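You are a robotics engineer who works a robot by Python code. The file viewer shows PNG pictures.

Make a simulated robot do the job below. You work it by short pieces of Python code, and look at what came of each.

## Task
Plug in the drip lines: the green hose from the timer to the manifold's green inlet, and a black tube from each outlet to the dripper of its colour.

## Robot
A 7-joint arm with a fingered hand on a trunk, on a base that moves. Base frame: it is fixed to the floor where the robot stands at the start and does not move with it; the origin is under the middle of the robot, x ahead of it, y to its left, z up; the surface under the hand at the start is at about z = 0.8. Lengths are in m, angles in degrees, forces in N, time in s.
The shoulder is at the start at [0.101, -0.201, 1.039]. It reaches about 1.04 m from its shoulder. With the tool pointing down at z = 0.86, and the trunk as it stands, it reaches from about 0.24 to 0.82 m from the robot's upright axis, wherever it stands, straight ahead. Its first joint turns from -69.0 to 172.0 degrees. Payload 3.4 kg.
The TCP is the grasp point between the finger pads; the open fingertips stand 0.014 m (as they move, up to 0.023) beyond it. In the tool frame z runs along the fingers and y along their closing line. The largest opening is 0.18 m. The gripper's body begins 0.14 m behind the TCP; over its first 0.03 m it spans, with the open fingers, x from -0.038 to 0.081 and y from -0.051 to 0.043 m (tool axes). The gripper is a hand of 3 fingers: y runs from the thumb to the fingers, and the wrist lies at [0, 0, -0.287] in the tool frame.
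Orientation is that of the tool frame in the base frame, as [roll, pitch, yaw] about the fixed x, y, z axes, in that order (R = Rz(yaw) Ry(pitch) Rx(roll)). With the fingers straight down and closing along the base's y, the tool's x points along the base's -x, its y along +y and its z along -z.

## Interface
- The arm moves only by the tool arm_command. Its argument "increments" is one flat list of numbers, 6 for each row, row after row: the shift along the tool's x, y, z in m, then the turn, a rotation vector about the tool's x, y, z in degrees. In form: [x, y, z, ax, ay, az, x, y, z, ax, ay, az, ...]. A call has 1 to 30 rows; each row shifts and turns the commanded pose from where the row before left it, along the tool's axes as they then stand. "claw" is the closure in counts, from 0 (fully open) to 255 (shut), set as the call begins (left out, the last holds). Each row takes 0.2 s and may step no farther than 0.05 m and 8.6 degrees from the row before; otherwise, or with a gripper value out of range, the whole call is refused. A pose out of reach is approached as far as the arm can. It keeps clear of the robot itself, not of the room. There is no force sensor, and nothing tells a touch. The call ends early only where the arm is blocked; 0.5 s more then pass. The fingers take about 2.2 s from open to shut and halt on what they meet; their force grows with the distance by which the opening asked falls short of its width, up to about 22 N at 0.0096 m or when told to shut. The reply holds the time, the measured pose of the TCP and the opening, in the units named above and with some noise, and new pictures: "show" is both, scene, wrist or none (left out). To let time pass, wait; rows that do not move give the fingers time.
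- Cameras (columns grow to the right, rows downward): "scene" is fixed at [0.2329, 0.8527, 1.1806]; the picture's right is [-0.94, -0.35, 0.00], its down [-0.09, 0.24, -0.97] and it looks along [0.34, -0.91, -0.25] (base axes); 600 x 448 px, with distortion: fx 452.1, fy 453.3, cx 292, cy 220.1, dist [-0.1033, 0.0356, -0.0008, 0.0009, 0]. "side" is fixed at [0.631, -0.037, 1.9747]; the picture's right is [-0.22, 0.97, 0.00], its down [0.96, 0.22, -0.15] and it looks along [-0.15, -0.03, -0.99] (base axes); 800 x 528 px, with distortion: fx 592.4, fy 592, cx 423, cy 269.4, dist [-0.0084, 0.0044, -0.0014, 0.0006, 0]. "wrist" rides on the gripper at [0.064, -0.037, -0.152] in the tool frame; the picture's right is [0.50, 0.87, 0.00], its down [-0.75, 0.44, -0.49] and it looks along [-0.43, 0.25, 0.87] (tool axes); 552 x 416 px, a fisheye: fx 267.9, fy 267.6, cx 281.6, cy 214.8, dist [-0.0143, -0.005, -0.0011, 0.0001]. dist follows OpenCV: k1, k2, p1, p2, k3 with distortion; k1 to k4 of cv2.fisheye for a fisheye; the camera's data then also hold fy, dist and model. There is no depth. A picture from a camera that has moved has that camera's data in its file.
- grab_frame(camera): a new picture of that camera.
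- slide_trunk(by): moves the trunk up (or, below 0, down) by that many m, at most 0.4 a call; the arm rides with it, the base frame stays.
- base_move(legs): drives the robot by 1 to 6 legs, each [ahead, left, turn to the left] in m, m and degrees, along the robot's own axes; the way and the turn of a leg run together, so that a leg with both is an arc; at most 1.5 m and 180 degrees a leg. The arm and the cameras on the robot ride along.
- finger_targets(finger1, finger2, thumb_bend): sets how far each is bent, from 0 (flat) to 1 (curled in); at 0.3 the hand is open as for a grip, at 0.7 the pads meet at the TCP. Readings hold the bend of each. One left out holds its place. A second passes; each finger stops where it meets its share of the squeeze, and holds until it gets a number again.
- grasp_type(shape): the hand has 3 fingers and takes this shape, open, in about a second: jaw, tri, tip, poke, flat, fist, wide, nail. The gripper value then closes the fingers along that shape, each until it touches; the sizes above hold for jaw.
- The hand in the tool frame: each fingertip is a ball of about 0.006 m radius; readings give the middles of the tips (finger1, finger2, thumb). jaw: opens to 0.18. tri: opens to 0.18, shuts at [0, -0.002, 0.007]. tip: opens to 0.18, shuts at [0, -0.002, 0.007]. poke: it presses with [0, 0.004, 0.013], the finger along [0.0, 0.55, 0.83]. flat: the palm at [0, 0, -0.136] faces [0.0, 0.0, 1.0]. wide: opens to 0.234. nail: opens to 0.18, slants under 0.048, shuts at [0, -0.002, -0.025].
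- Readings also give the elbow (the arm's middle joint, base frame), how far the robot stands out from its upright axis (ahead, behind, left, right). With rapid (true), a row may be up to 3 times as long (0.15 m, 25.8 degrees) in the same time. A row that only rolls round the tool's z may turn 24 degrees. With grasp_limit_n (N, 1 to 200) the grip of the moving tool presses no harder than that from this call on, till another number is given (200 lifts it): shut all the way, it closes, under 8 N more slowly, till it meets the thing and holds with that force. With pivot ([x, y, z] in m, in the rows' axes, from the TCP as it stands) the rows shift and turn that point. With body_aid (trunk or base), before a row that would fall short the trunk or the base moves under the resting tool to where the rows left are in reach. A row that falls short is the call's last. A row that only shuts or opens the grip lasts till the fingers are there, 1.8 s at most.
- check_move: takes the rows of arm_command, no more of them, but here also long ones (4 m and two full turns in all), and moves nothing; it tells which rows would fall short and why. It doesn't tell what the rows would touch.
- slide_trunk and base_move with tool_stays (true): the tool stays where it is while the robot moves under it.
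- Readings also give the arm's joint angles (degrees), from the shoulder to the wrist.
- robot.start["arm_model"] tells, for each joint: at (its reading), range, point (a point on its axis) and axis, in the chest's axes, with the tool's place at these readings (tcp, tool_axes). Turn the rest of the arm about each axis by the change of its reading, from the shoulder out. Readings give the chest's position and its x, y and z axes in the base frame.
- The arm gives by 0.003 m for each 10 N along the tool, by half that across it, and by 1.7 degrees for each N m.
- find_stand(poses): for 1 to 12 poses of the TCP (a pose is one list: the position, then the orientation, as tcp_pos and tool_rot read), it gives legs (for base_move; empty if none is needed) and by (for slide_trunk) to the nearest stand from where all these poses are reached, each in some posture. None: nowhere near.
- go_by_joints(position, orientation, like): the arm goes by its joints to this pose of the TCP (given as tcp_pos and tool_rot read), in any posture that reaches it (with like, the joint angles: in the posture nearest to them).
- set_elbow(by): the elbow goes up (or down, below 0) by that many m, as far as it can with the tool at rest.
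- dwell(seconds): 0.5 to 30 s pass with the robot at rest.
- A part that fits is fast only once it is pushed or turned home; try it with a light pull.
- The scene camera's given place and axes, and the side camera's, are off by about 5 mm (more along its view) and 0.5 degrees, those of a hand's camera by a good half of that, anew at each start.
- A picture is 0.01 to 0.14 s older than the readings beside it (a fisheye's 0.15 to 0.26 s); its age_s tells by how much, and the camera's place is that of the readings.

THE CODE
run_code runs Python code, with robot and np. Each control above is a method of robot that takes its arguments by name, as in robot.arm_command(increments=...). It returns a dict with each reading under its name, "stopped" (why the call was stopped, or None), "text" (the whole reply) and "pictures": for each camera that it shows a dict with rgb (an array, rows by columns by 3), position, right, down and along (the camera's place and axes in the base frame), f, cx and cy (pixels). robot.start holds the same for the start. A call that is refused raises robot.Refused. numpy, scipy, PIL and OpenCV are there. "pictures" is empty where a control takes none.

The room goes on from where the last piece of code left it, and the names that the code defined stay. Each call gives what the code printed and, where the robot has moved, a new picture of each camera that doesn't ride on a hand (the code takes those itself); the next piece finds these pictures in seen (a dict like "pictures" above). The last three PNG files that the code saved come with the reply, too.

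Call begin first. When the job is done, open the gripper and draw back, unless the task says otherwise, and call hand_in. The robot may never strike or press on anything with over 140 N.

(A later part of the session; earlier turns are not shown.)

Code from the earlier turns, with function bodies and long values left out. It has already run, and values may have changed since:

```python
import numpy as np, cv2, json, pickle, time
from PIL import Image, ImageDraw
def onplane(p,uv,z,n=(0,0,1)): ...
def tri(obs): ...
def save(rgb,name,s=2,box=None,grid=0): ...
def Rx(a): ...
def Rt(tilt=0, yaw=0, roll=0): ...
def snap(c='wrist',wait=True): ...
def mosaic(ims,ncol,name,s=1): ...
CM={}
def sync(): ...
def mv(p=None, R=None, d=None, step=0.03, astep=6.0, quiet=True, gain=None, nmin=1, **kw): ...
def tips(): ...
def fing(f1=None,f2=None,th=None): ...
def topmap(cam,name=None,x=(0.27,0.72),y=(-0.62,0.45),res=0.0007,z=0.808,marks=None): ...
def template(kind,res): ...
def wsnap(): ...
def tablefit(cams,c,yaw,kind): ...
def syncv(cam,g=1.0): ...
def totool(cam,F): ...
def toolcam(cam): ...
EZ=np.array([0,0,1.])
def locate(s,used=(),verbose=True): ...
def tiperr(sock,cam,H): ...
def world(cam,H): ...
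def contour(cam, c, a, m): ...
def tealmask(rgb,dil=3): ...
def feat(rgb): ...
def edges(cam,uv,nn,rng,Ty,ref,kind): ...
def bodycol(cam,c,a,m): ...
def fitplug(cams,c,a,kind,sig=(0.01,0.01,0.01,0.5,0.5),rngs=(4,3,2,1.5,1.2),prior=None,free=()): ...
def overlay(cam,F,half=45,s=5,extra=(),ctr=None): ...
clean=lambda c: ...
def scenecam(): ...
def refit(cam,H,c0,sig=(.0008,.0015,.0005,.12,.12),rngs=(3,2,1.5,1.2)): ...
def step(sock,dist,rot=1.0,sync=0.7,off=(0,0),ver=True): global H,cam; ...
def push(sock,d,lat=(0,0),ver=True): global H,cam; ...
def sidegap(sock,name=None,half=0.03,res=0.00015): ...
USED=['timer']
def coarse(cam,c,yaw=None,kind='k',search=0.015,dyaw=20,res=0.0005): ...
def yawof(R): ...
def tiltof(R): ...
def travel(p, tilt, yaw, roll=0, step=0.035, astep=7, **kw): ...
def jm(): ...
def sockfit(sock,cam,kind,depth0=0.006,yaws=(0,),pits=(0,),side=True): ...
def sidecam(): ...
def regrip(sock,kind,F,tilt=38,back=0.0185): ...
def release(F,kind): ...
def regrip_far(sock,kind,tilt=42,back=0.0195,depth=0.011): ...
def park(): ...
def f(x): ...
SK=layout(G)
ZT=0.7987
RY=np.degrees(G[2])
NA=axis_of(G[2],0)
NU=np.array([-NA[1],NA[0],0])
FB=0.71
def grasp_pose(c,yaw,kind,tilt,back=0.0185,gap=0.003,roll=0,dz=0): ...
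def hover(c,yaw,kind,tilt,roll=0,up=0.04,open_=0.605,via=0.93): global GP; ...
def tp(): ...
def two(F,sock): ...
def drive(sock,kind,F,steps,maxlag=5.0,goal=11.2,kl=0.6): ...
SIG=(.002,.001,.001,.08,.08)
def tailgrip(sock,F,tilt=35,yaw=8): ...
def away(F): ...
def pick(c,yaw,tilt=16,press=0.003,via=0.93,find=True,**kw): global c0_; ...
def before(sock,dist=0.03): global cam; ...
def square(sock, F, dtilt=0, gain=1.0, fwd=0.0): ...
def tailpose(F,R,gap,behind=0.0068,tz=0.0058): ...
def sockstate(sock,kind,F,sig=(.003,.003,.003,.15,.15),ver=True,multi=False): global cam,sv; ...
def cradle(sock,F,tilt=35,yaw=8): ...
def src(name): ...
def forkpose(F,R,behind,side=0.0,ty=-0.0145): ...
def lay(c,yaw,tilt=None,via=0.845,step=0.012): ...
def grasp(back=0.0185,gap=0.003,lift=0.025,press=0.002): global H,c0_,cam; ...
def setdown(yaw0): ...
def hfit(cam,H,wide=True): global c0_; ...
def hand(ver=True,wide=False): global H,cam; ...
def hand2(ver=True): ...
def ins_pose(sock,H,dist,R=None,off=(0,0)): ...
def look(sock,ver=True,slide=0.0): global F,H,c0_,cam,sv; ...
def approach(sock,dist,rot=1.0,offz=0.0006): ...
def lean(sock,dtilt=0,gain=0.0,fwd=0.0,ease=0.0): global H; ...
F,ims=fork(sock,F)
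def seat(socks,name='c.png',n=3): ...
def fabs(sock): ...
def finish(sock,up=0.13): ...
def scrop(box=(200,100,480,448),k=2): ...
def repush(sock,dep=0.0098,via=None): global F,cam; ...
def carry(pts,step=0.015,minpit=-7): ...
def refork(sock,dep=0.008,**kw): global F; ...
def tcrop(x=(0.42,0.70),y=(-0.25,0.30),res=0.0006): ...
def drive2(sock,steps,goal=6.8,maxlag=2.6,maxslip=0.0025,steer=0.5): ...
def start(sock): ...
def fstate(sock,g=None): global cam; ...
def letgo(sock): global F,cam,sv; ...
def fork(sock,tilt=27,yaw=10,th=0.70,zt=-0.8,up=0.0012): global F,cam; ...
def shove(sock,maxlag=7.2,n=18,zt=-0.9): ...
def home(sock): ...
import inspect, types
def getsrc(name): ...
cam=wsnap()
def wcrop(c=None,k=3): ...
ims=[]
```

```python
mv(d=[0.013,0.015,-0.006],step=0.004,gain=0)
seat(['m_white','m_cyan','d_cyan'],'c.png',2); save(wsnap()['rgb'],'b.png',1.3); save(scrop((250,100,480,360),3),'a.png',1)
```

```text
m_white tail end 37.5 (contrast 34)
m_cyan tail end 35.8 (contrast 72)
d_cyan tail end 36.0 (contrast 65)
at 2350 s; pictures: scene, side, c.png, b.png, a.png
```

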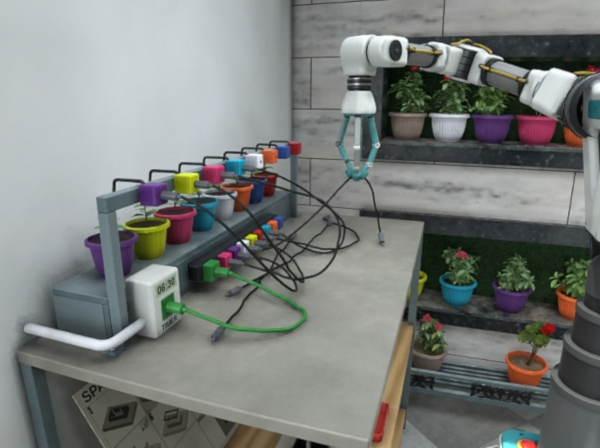

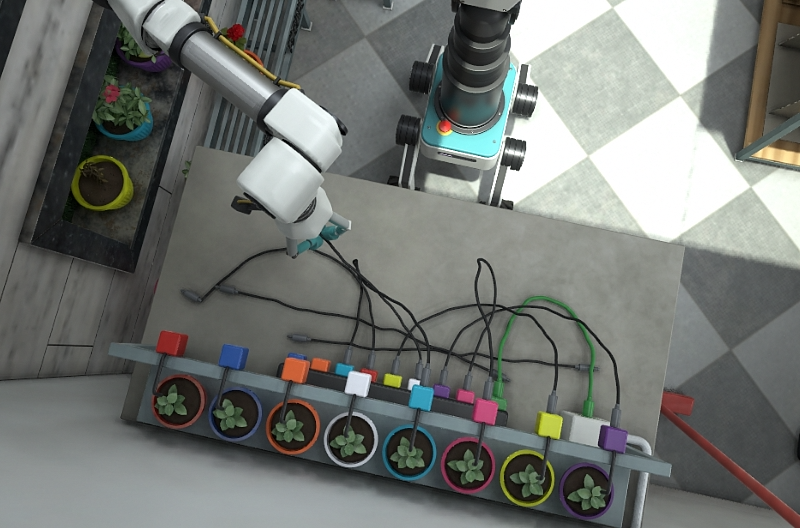

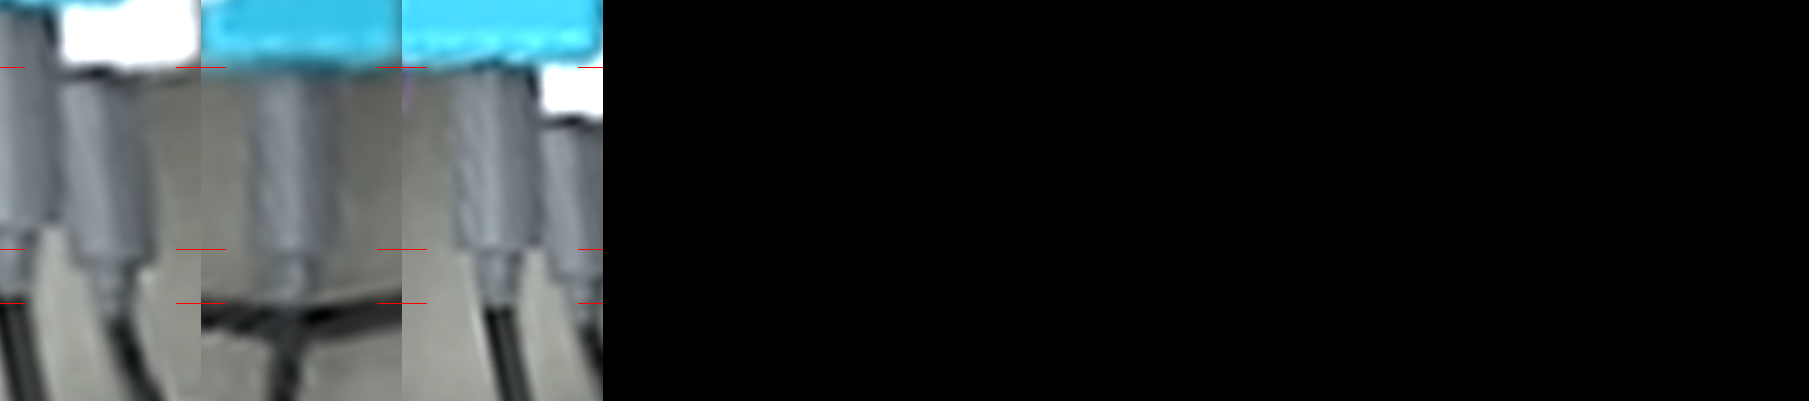

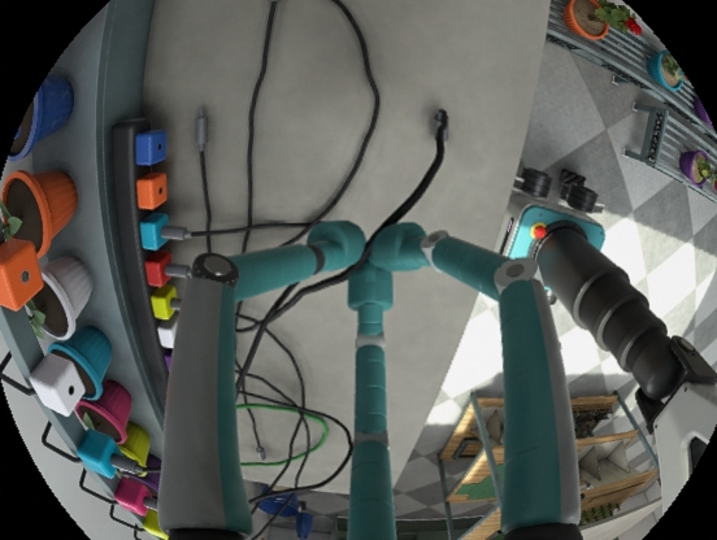

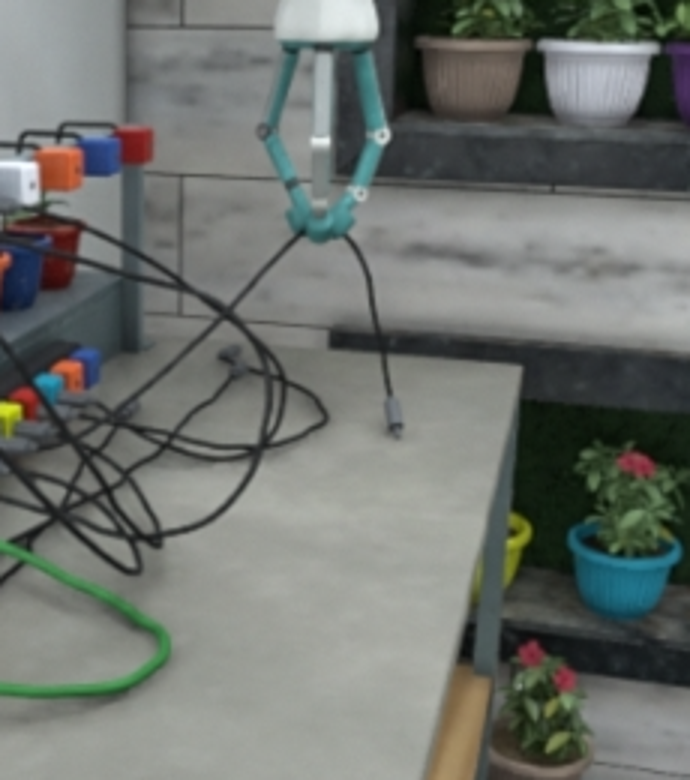

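```python
cw=wsnap(); sc_=scenecam()
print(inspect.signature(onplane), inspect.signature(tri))
print(onplane(cw,(445/1.3,139/1.3),ZT+0.002), onplane(sc_,(250+397/3,100+437/3),ZT+0.002), CM['p'])
save(np.array(Image.fromarray(cw['rgb']).crop((290,50,400,160)).resize((660,660),Image.BICUBIC)),'a.png',1)
```

```text
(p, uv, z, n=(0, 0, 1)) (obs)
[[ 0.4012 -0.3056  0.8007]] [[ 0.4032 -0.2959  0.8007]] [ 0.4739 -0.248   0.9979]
at 2352 s; pictures: scene, side, a.png
```

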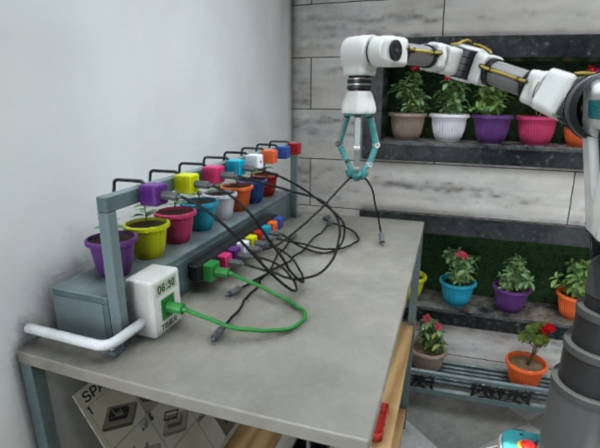

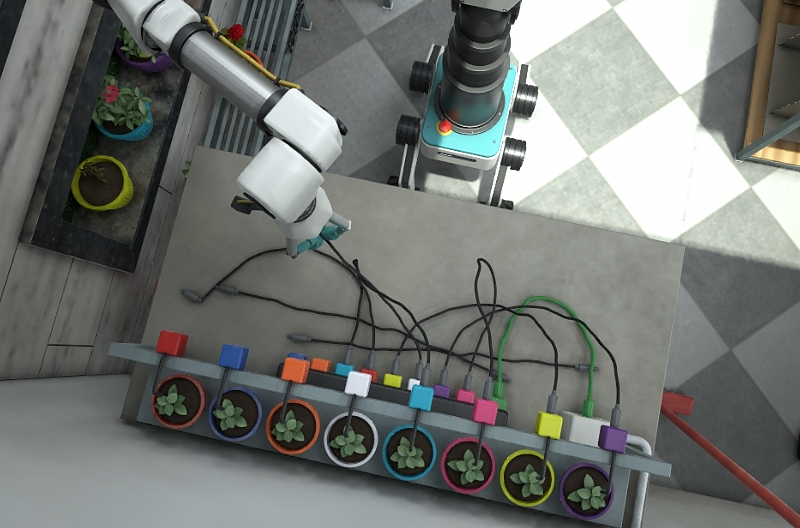

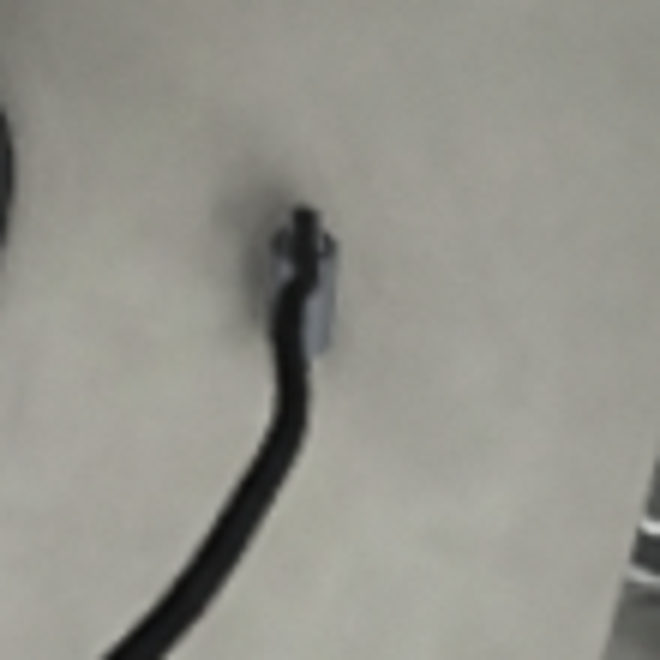

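```python
ims=[]
for p,yw in (([0.495,-0.25,1.024],70),([0.485,-0.225,1.0],70),([0.465,-0.195,0.97],70)):
    travel(p,0,yw,step=0.006); ims.append(np.hstack([scrop((250,100,480,360),1.6) if False else scrop((250,100,480,360),2)[:416],wsnap()['rgb']]))
mosaic(ims,2,'a.png'); seat(['m_white'],'c.png',2)
```

```text
m_white tail end 38.1 (contrast 47)
at 2363 s; pictures: scene, side, c.png
```

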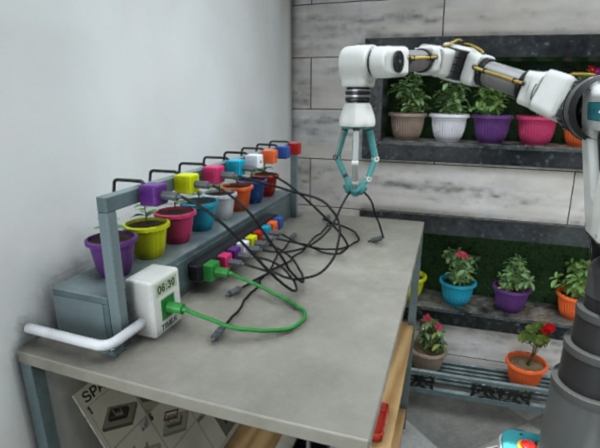

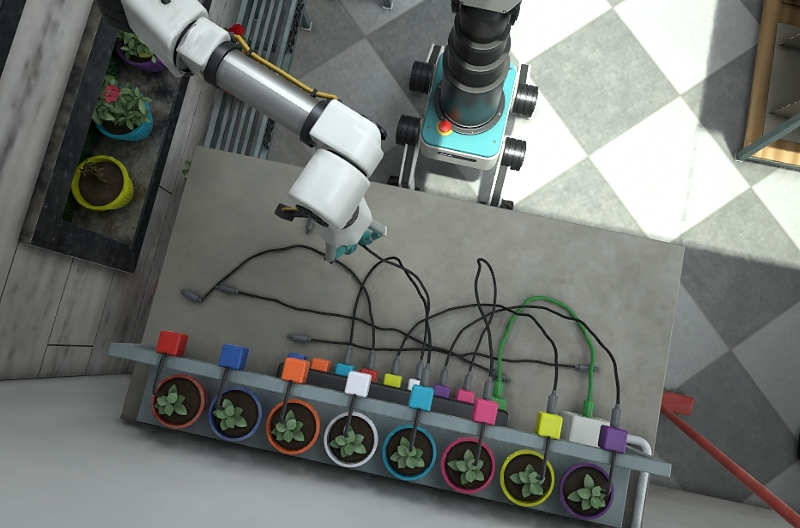

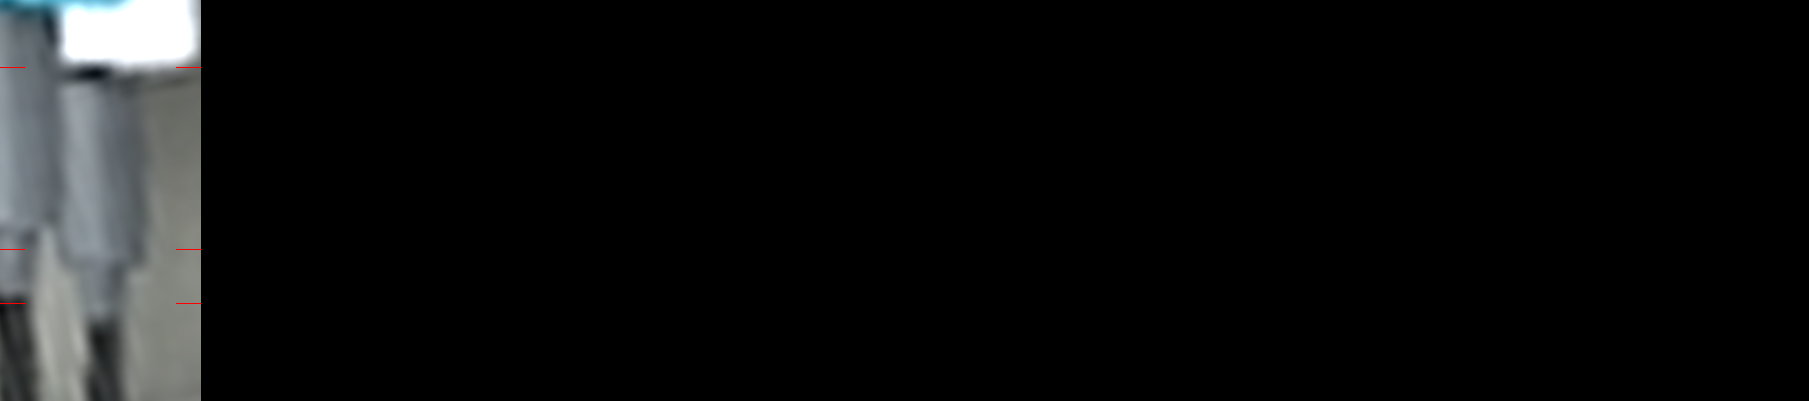

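```python
cw=wsnap(); save(cw['rgb'],'b.png',1.5); topmap(cw,'a.png',x=(0.28,0.62),y=(-0.5,0.0),res=0.0005)
```

```text
at 2367 s; pictures: scene, side, b.png, a.png
```

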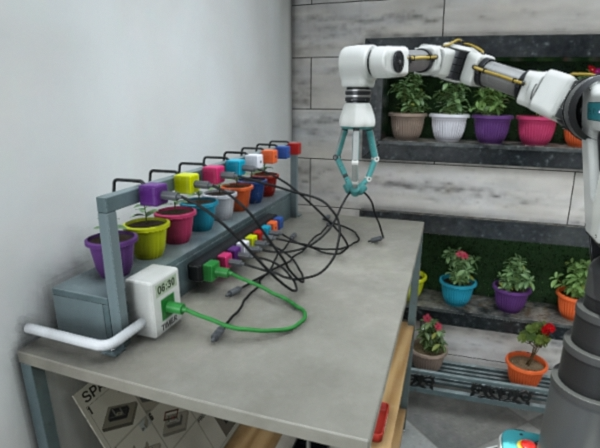

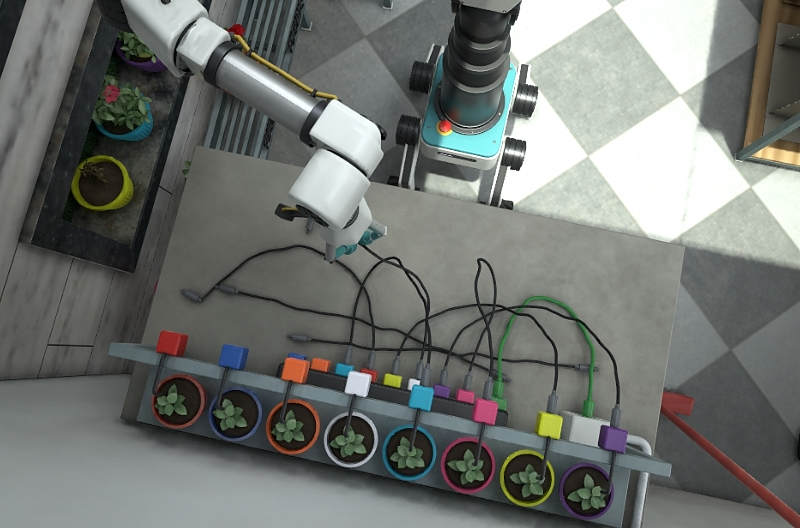

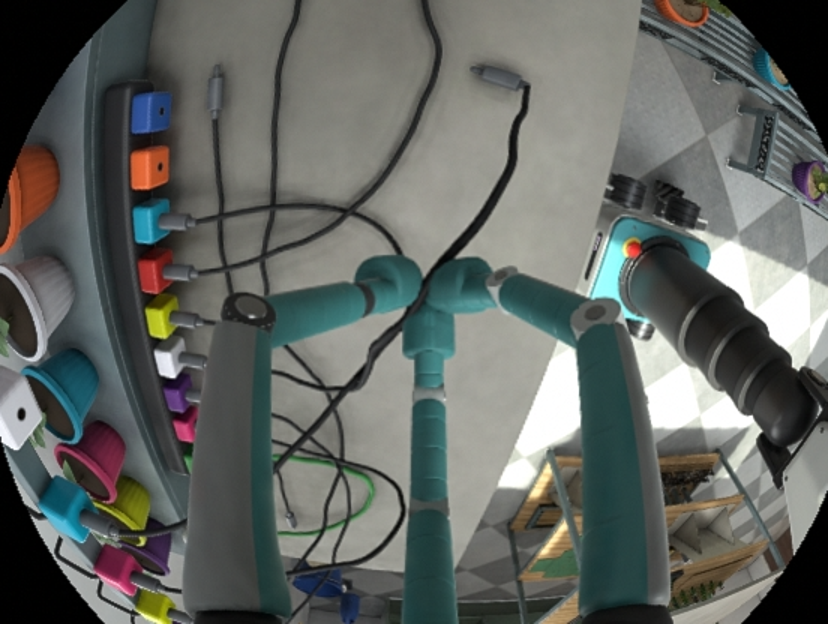

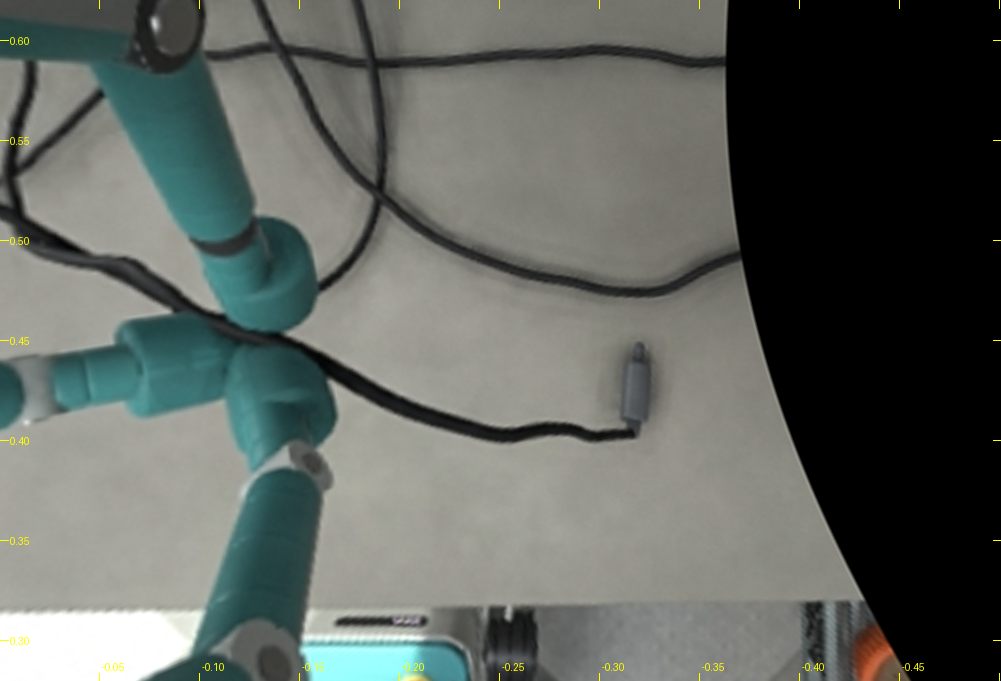

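```python
ims=[]
for p,yw in (([0.435,-0.165,0.935],70),([0.41,-0.14,0.885],70),([0.402,-0.135,0.832],70)):
    travel(p,0,yw,step=0.008); ims.append(np.hstack([scrop((250,100,480,360),2)[:416],wsnap()['rgb']]))
mosaic(ims,2,'a.png')
```

```text
at 2380 s; pictures: scene, side
```

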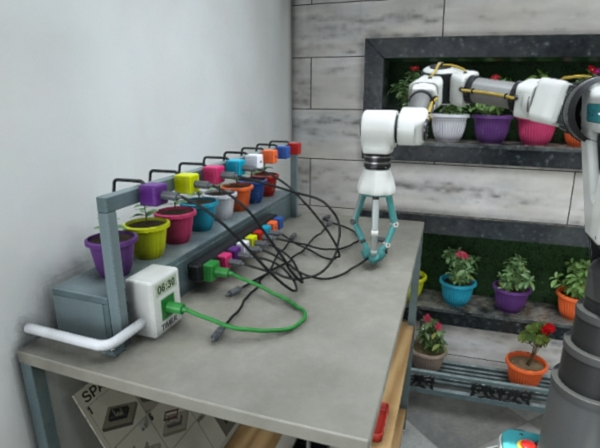

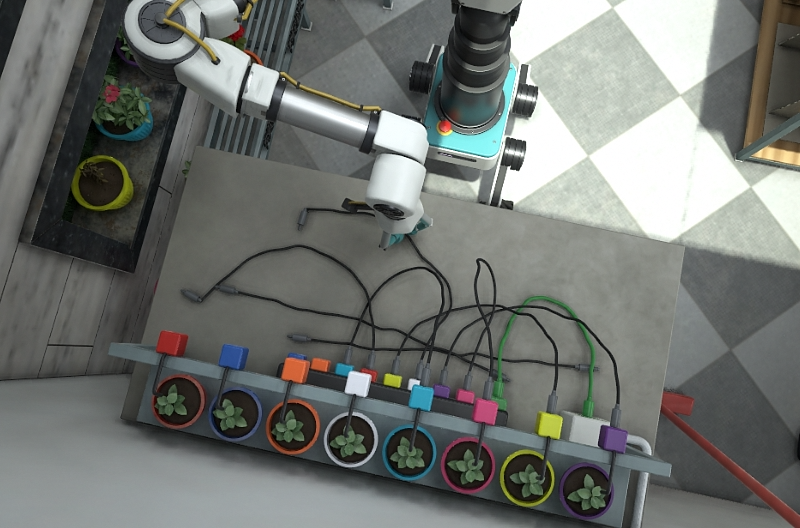

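```python
mv(d=[0,0,-0.012],step=0.004,gain=0); fing(th=0.59); ims=[wcrop()]
mv(d=CM['R']@[0,0.012,0],step=0.004,gain=0); ims.append(wcrop())
mv(d=[0,0,0.03],step=0.006,gain=0); ims.append(wcrop())
mv(d=[0,0,0.06],step=0.02,gain=0); mosaic(ims,3,'a.png',0.7)
travel([0.36,-0.45,1.05],5,0)
topmap(sidecam(),'b.png'); seat(['m_white','m_cyan','d_cyan','m_red','m_yellow','m_purple'],'c.png',3)
```

```text
m_white tail end 37.8 (contrast 52)
m_cyan tail end 35.8 (contrast 80)
d_cyan tail end 36.0 (contrast 68)
m_red tail end 35.5 (contrast 68)
m_yellow tail end 35.5 (contrast 61)
m_purple tail end 35.7 (contrast 44)
at 2393 s; pictures: scene, side, a.png, b.png, c.png
```

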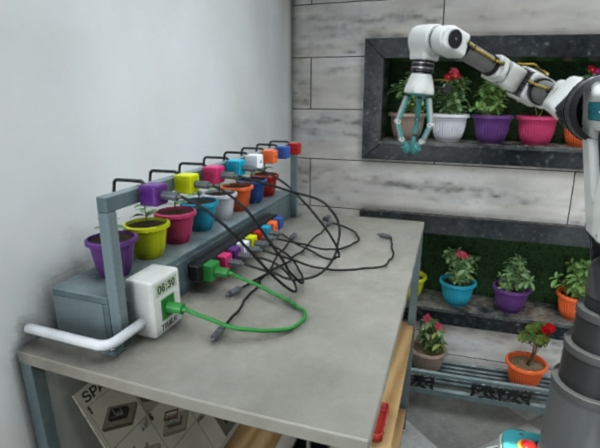

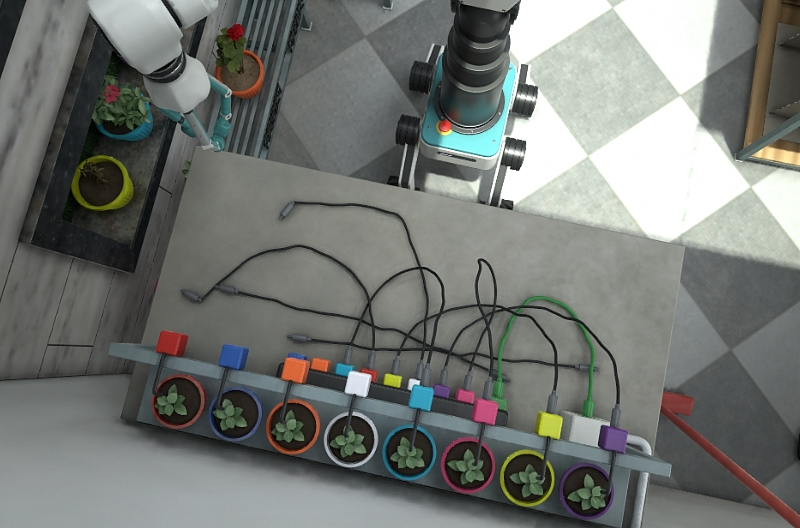

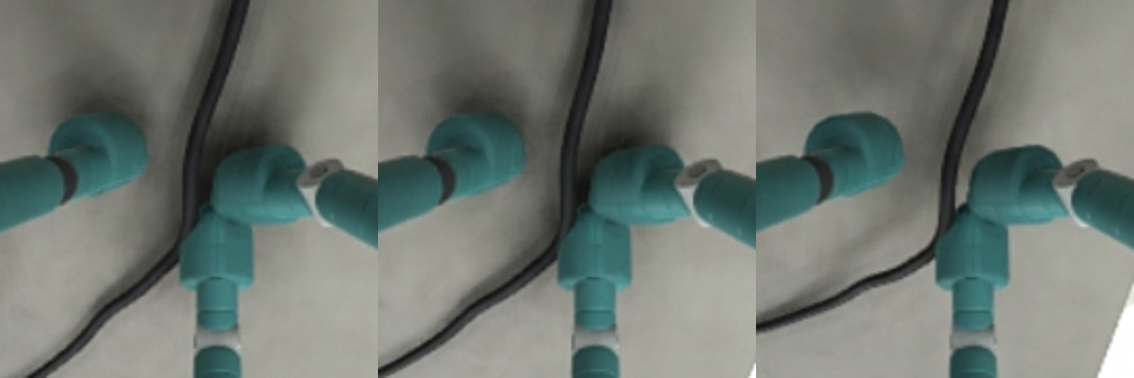

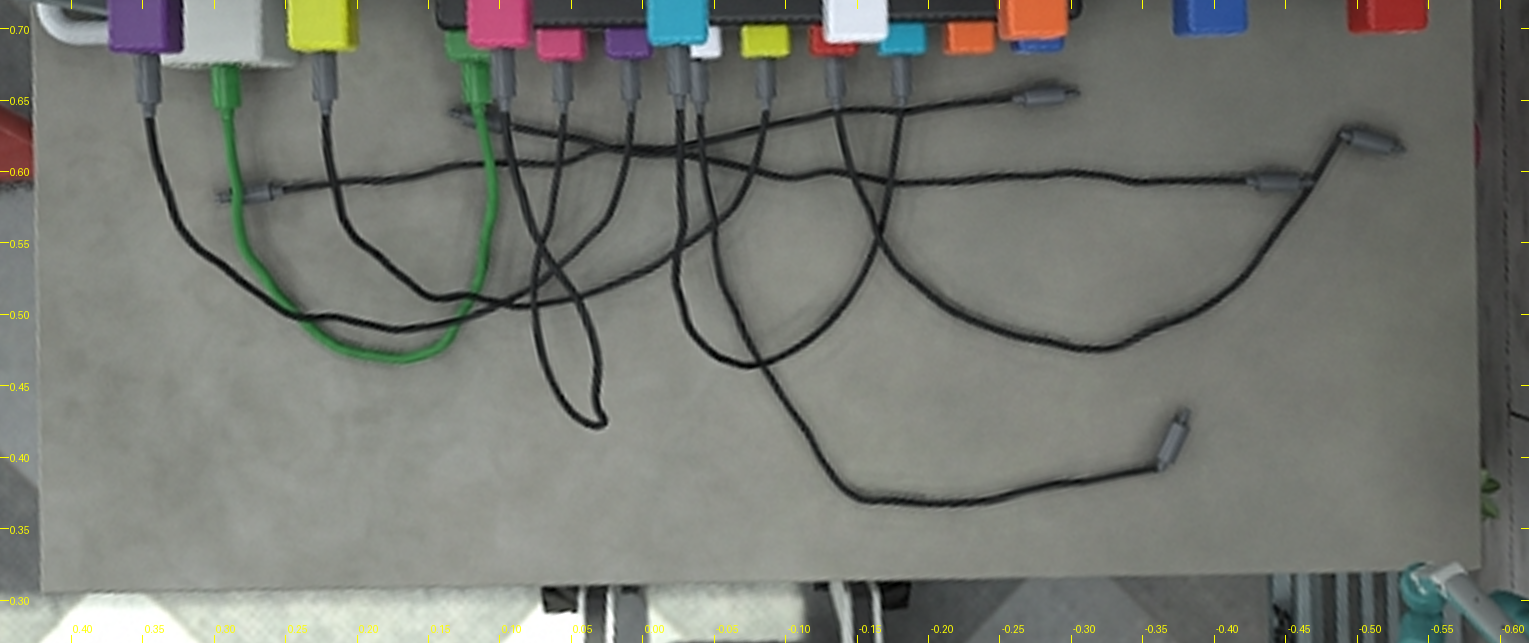

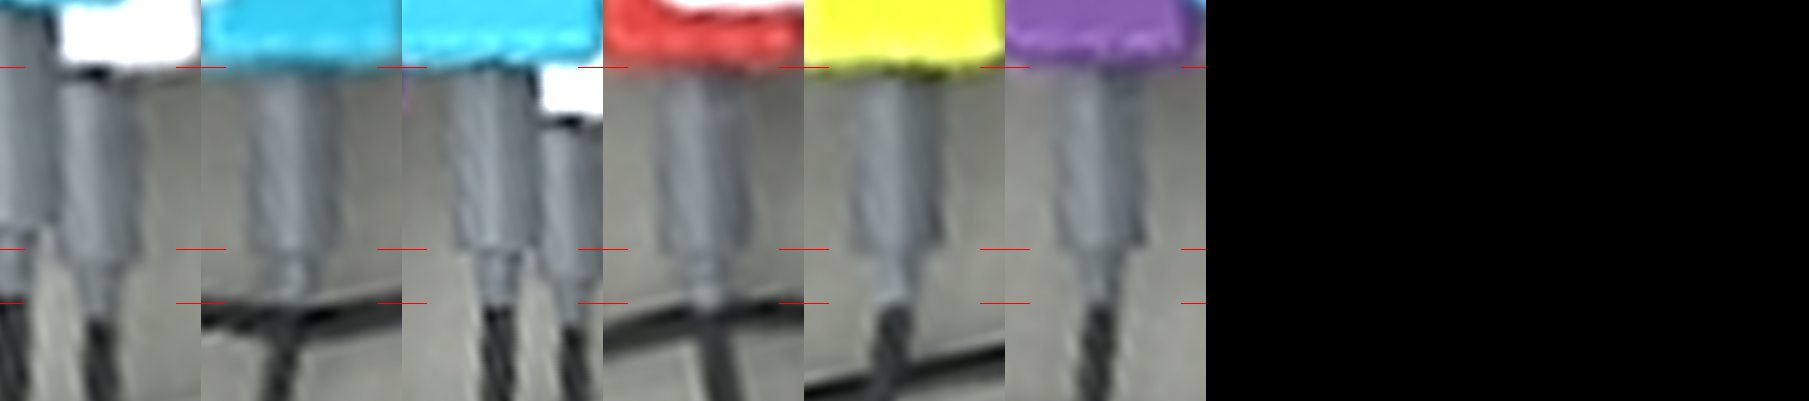

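```python
code='''
def fork(sock,tilt=27,yaw=10,th=0.70,zt=-0.8,up=0.0005,roll=0):
    global F,cam
    R=Rx(roll)@Rt(tilt,RY+yaw); mv(forkpose(F,R,0.009,0.005),R,step=0.004,astep=3,gain=0); fing(0.66,FB)
    F=sockstate(sock,'k',F,sig=SIG,multi=True); syncv(cam); ims=[two(F,sock)]
    if F['tip'][0]<3.5 or abs(F['ang']).max()>12 or F['inl']<15: save(ims[0],'a.png',1.5); raise RuntimeError('check by eye')
    mv(forkpose(F,R,0.0085)+EZ*up,R,step=0.003,gain=0); fing(th=0.667); mv(d=-NU*0.0012,nmin=2,gain=0); fing(th=th)
    for i in range(2):
        cam=locate(snap(),USED+[sock],verbose=False); A=fabs(sock); mid=(A[1]+A[2])/2; print('fork middle',mid.round(1),'half %.1f'%((A[1,1]-A[2,1])/2),'lag',((cam['tp2']-CM['p'])*1000).round(1))
        mv(d=-NU*np.clip(mid[1]*0.7,-2,2)/1000+EZ*np.clip((zt-mid[2])*0.7,-2,2)/1000+NA*0.001,step=0.002,nmin=2,gain=0)
    cam=locate(snap(),USED+[sock],verbose=False); sv_=sidecam()
    ims.append(np.hstack([overlay(cam,F,36,5,extra=[SK[sock]]),overlay(sv_,F,22,8.2,extra=[SK[sock]])[:360,:360]]))
    return ims
def wcrop(c=None,k=3): 
    c=wsnap() if c is None else c
    return np.array(Image.fromarray(c['rgb']).crop((180,100,360,280)).resize((180*k,180*k),Image.BICUBIC))
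'''
open('lib29.py','w').write(code); exec(code)
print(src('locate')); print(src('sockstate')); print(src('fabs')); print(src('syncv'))
sock='m_white'
F=dict(F); F['a']=NA.copy(); F['c']=SK[sock]+NA*(0.0098-0.0257)
Rf=Rx(18)@Rt(27,RY+10); pfk=forkpose(F,Rf,0.009,0.005); print(pfk)
fing(FB,FB,0.615)
travel([0.52,-0.20,1.03],20,10)
mv([0.57,-0.13,0.95],Rf,step=0.015)
mv(pfk+[-0.02,-0.025,0.045],Rf,step=0.01)
cam=locate(snap(),USED,verbose=True); save(cam['rgb'],'b.png',1.5); save(scrop((170,100,400,330),3),'a.png',1); print(jm())
```

```text
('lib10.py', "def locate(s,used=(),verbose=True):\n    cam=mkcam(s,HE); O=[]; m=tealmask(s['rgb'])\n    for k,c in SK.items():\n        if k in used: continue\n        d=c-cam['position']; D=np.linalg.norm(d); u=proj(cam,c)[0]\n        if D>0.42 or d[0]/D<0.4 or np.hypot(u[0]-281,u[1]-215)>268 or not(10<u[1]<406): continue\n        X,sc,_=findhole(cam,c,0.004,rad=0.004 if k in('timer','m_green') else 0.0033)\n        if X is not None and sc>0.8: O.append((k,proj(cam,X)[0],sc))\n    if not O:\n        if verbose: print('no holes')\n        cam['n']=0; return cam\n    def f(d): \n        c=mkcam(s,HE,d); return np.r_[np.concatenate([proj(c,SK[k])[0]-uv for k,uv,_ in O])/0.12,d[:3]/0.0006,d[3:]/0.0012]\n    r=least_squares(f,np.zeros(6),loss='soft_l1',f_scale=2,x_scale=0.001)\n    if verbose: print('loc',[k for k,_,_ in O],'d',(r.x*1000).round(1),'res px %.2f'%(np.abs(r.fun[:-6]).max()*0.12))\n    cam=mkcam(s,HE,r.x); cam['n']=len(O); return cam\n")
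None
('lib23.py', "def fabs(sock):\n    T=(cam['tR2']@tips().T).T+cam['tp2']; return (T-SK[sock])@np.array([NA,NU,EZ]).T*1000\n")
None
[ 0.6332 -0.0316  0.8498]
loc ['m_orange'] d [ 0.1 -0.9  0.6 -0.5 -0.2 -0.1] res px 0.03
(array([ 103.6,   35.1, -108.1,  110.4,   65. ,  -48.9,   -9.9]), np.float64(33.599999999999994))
at 2405 s; pictures: scene, side, b.png, a.png
```

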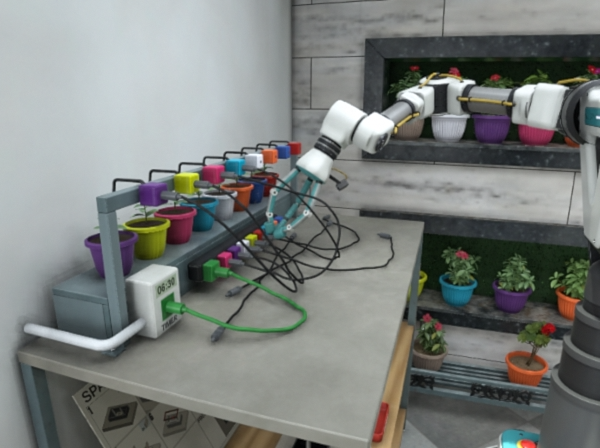

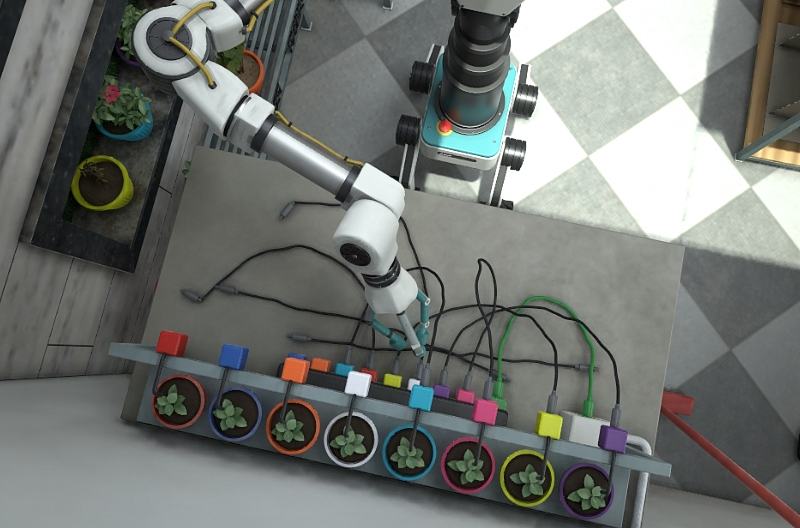

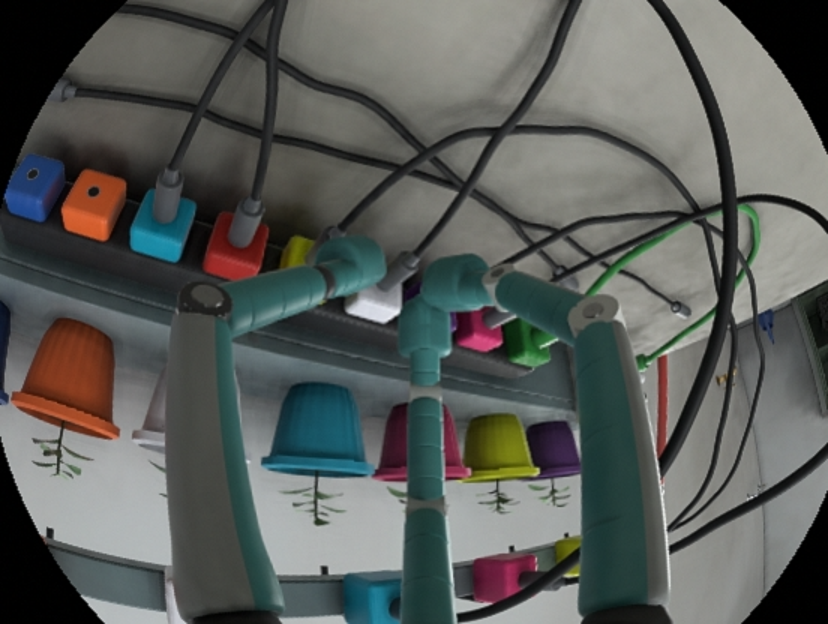

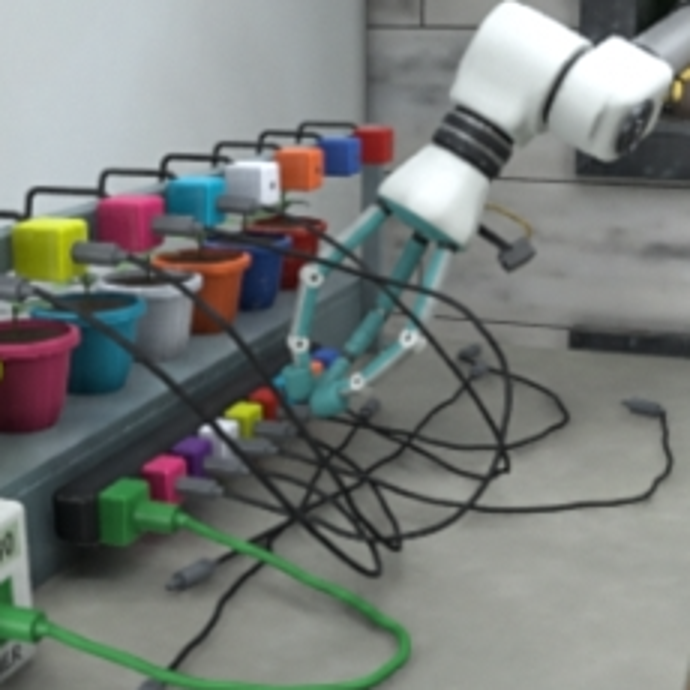

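```python
syncv(cam)
mv(pfk-Rf@[0,0,0.024],Rf,step=0.006,gain=0); cam=locate(snap(),USED,verbose=True); syncv(cam); i1=wcrop(cam)
F=sockstate(sock,'k',F,sig=SIG,multi=True); i0=two(F,sock)
pfk=forkpose(F,Rf,0.009,0.005)
mv(pfk,Rf,step=0.004,gain=0); cam=locate(snap(),USED,verbose=True); i2=wcrop(cam); print(fabs(sock).round(1), ((cam['tp2']-CM['p'])*1000).round(1))
mosaic([i1,i2],2,'b.png'); save(i0,'c.png',1); save(scrop((170,100,400,330),3),'a.png',1)
```

```text
loc ['m_orange'] d [-0.4 -0.5 -0.2  0.1  0.1 -0.4] res px 0.02
tip [ 9.6 -2.4  1.6] ang [-7.1  6. ] inl 26 lag [-0.   0.1  0.1] n 1 fing [[-37, -3, 25], [-30, -1, 28], [-26, -27, 16]]
no holes
[[-46.1  17.   -3.3]
 [-39.3  17.6   1.1]
 [-37.   -8.2 -10.6]] [-0.7  1.8  0.3]
at 2411 s; pictures: scene, side, b.png, c.png, a.png
```

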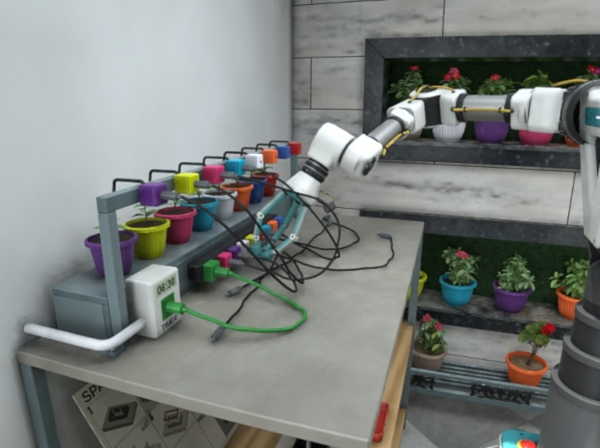

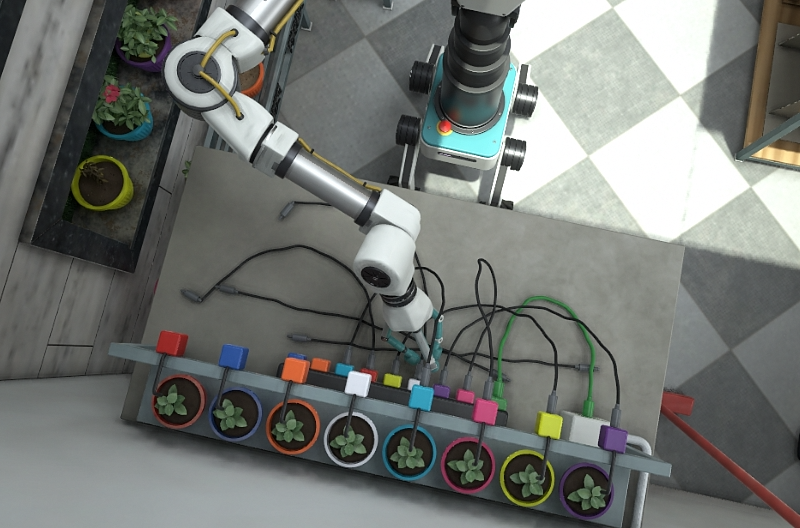

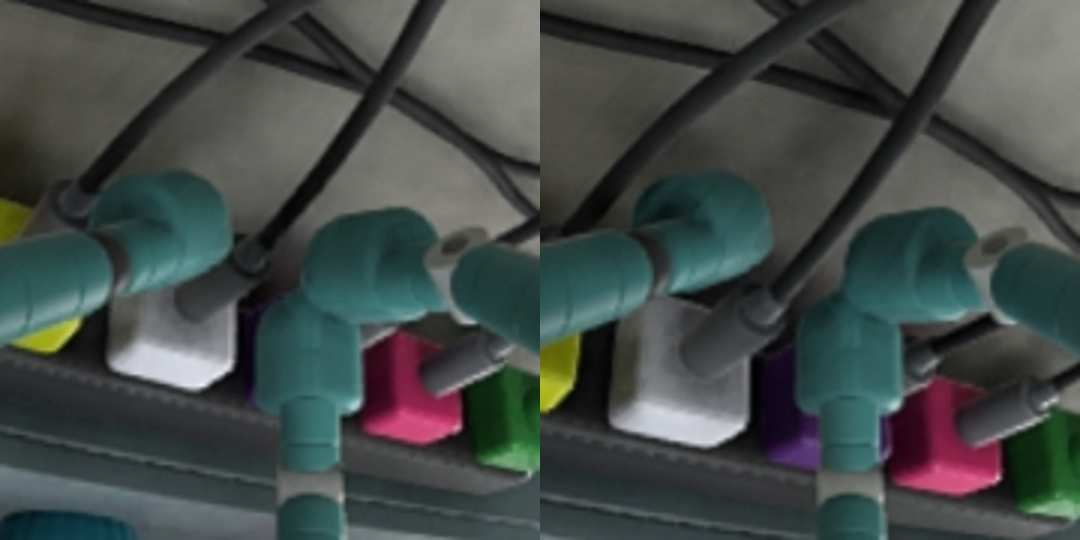

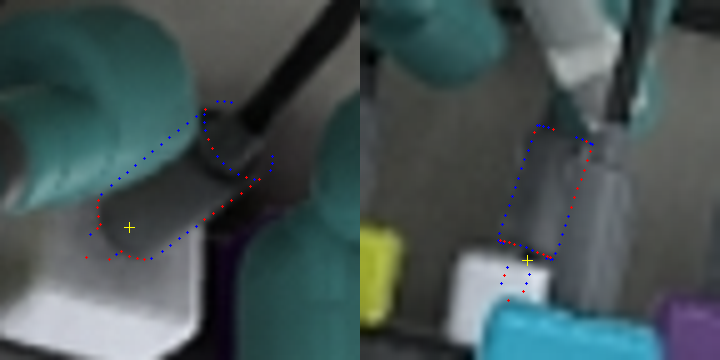

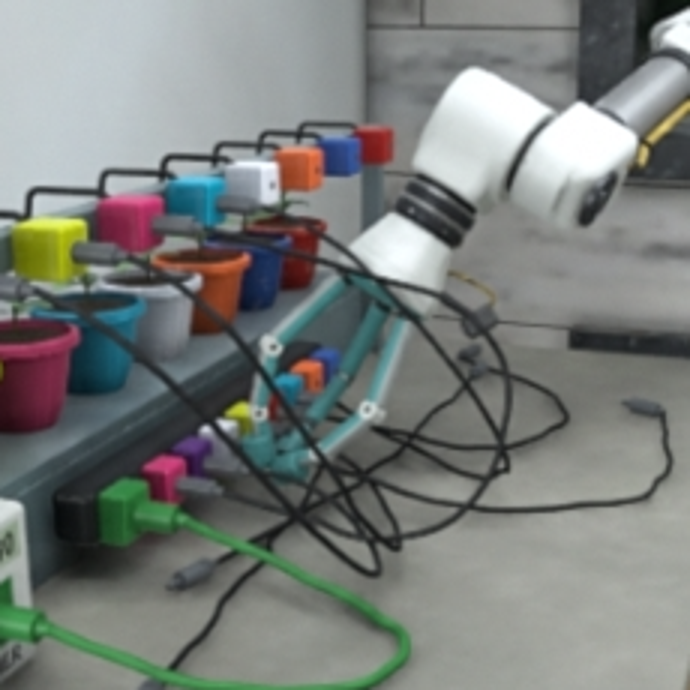

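```python
F=dict(F); F['a']=NA.copy(); F['c']=SK[sock]+NA*(0.0098-0.0257)
fing(0.66,FB)
mv(forkpose(F,Rf,0.0085)+EZ*0.0005,Rf,step=0.003,gain=0); cam=locate(snap(),USED,verbose=True); i0=overlay(cam,F,36,6,extra=[SK[sock]]); print(fabs(sock).round(1))
fing(th=0.667); mv(d=-NU*0.0012,nmin=2,gain=0); fing(th=0.70)
for i in range(2):
    cam=locate(snap(),USED,verbose=False); A=fabs(sock); mid=(A[1]+A[2])/2; print('fork middle',mid.round(1),'half %.1f'%((A[1,1]-A[2,1])/2),'lag',((cam['tp2']-CM['p'])*1000).round(1),cam['n'])
    mv(d=-NU*np.clip(mid[1]*0.7,-2,2)/1000+EZ*np.clip((-0.8-mid[2])*0.7,-2,2)/1000+NA*0.001,step=0.002,nmin=2,gain=0)
cam=locate(snap(),USED,verbose=False); print(fabs(sock).round(1))
mosaic([i0,overlay(cam,F,36,6,extra=[SK[sock]])],2,'b.png',1.3); save(sidegap(sock),'c.png',1.5)
```

```text
no holes
[[-56.5  13.8  -3.6]
 [-40.7   7.9   4.4]
 [-37.8 -17.7  -6.4]]
fork middle [-39.3   3.5   0.3] half 5.6 lag [ 0.2  0.4 -0.8] 0
fork middle [-38.6   2.8   0.6] half 6.3 lag [-0.1  0.9  0.3] 0
[[-55.1   8.7  -6.1]
 [-40.    5.2   3.1]
 [-39.1  -7.8  -4.7]]
at 2421 s; pictures: scene, side, b.png, c.png
```

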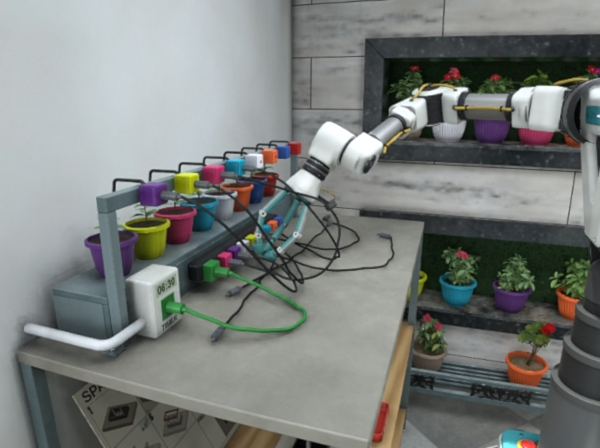

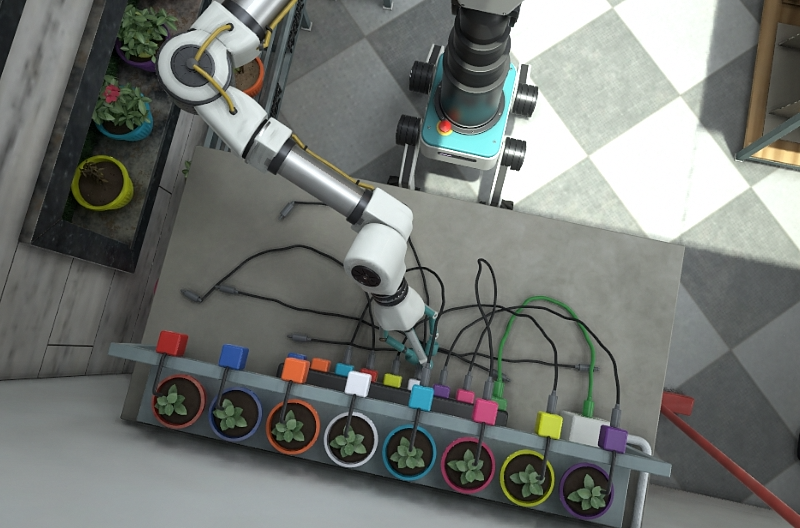

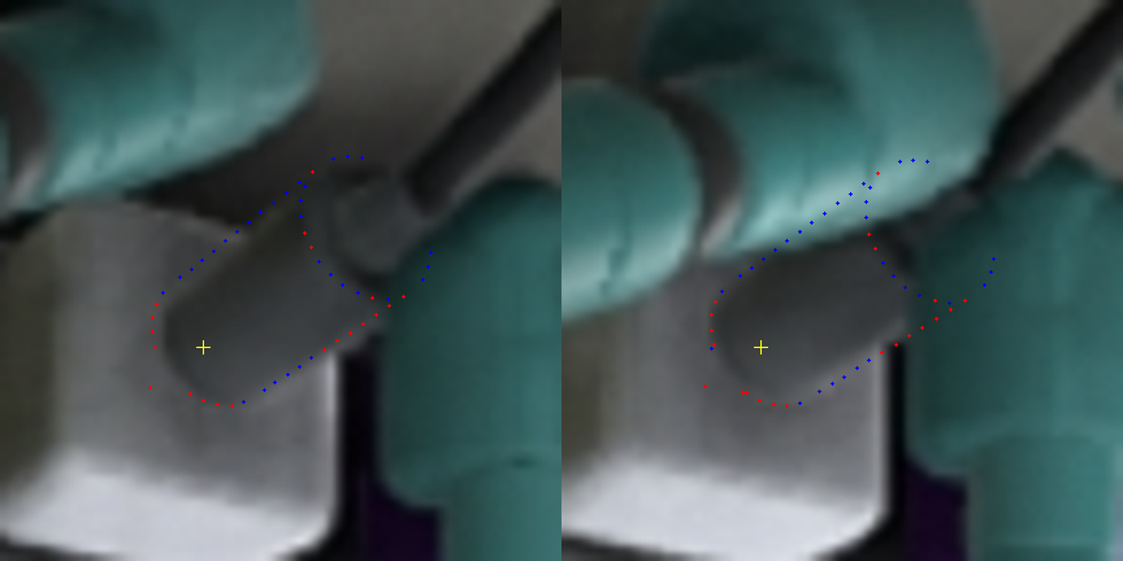

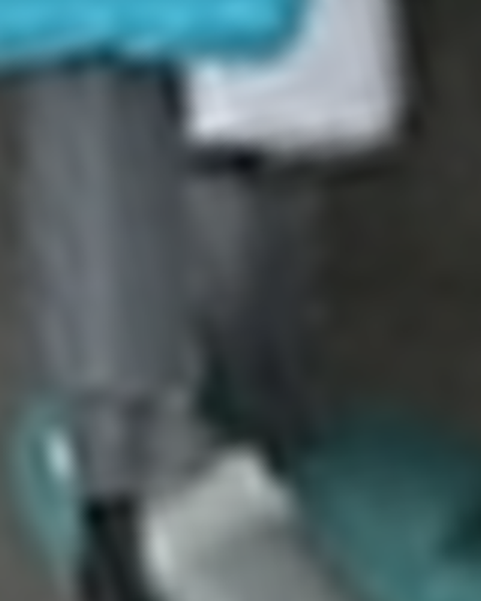

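```python
shove(sock)
```

```text
fork [-39.5  -1.3  -0.8] half 6.5 front -40.0 thumb -39.1 lag [-2.1  0.8 -0.1] n 0
fork [-38.3   0.2  -0.3] half 5.6 front -38.7 thumb -37.9 lag [-2.8  0.9  0.1] n 0
fork [-38.4   1.3  -1.4] half 5.6 front -38.8 thumb -38.1 lag [-4.9  2.1 -0.7] n 0
fork [-36.6   2.   -0.8] half 5.8 front -37.5 thumb -35.7 lag [-4.   1.3 -0.7] n 0
fork [-34.6   2.6  -2. ] half 5.8 front -35.5 thumb -33.8 lag [-4.1  1.9 -1.9] n 0
fork [-32.    2.1  -2. ] half 6.3 front -32.7 thumb -31.4 lag [-4.2  1.6 -0.3] n 0
fork [-32.8   2.3  -1.3] half 4.9 front -34.1 thumb -31.5 lag [-5.5  2.5 -2.3] n 0
at 2430 s; pictures: scene, side, b.png, a.png
```

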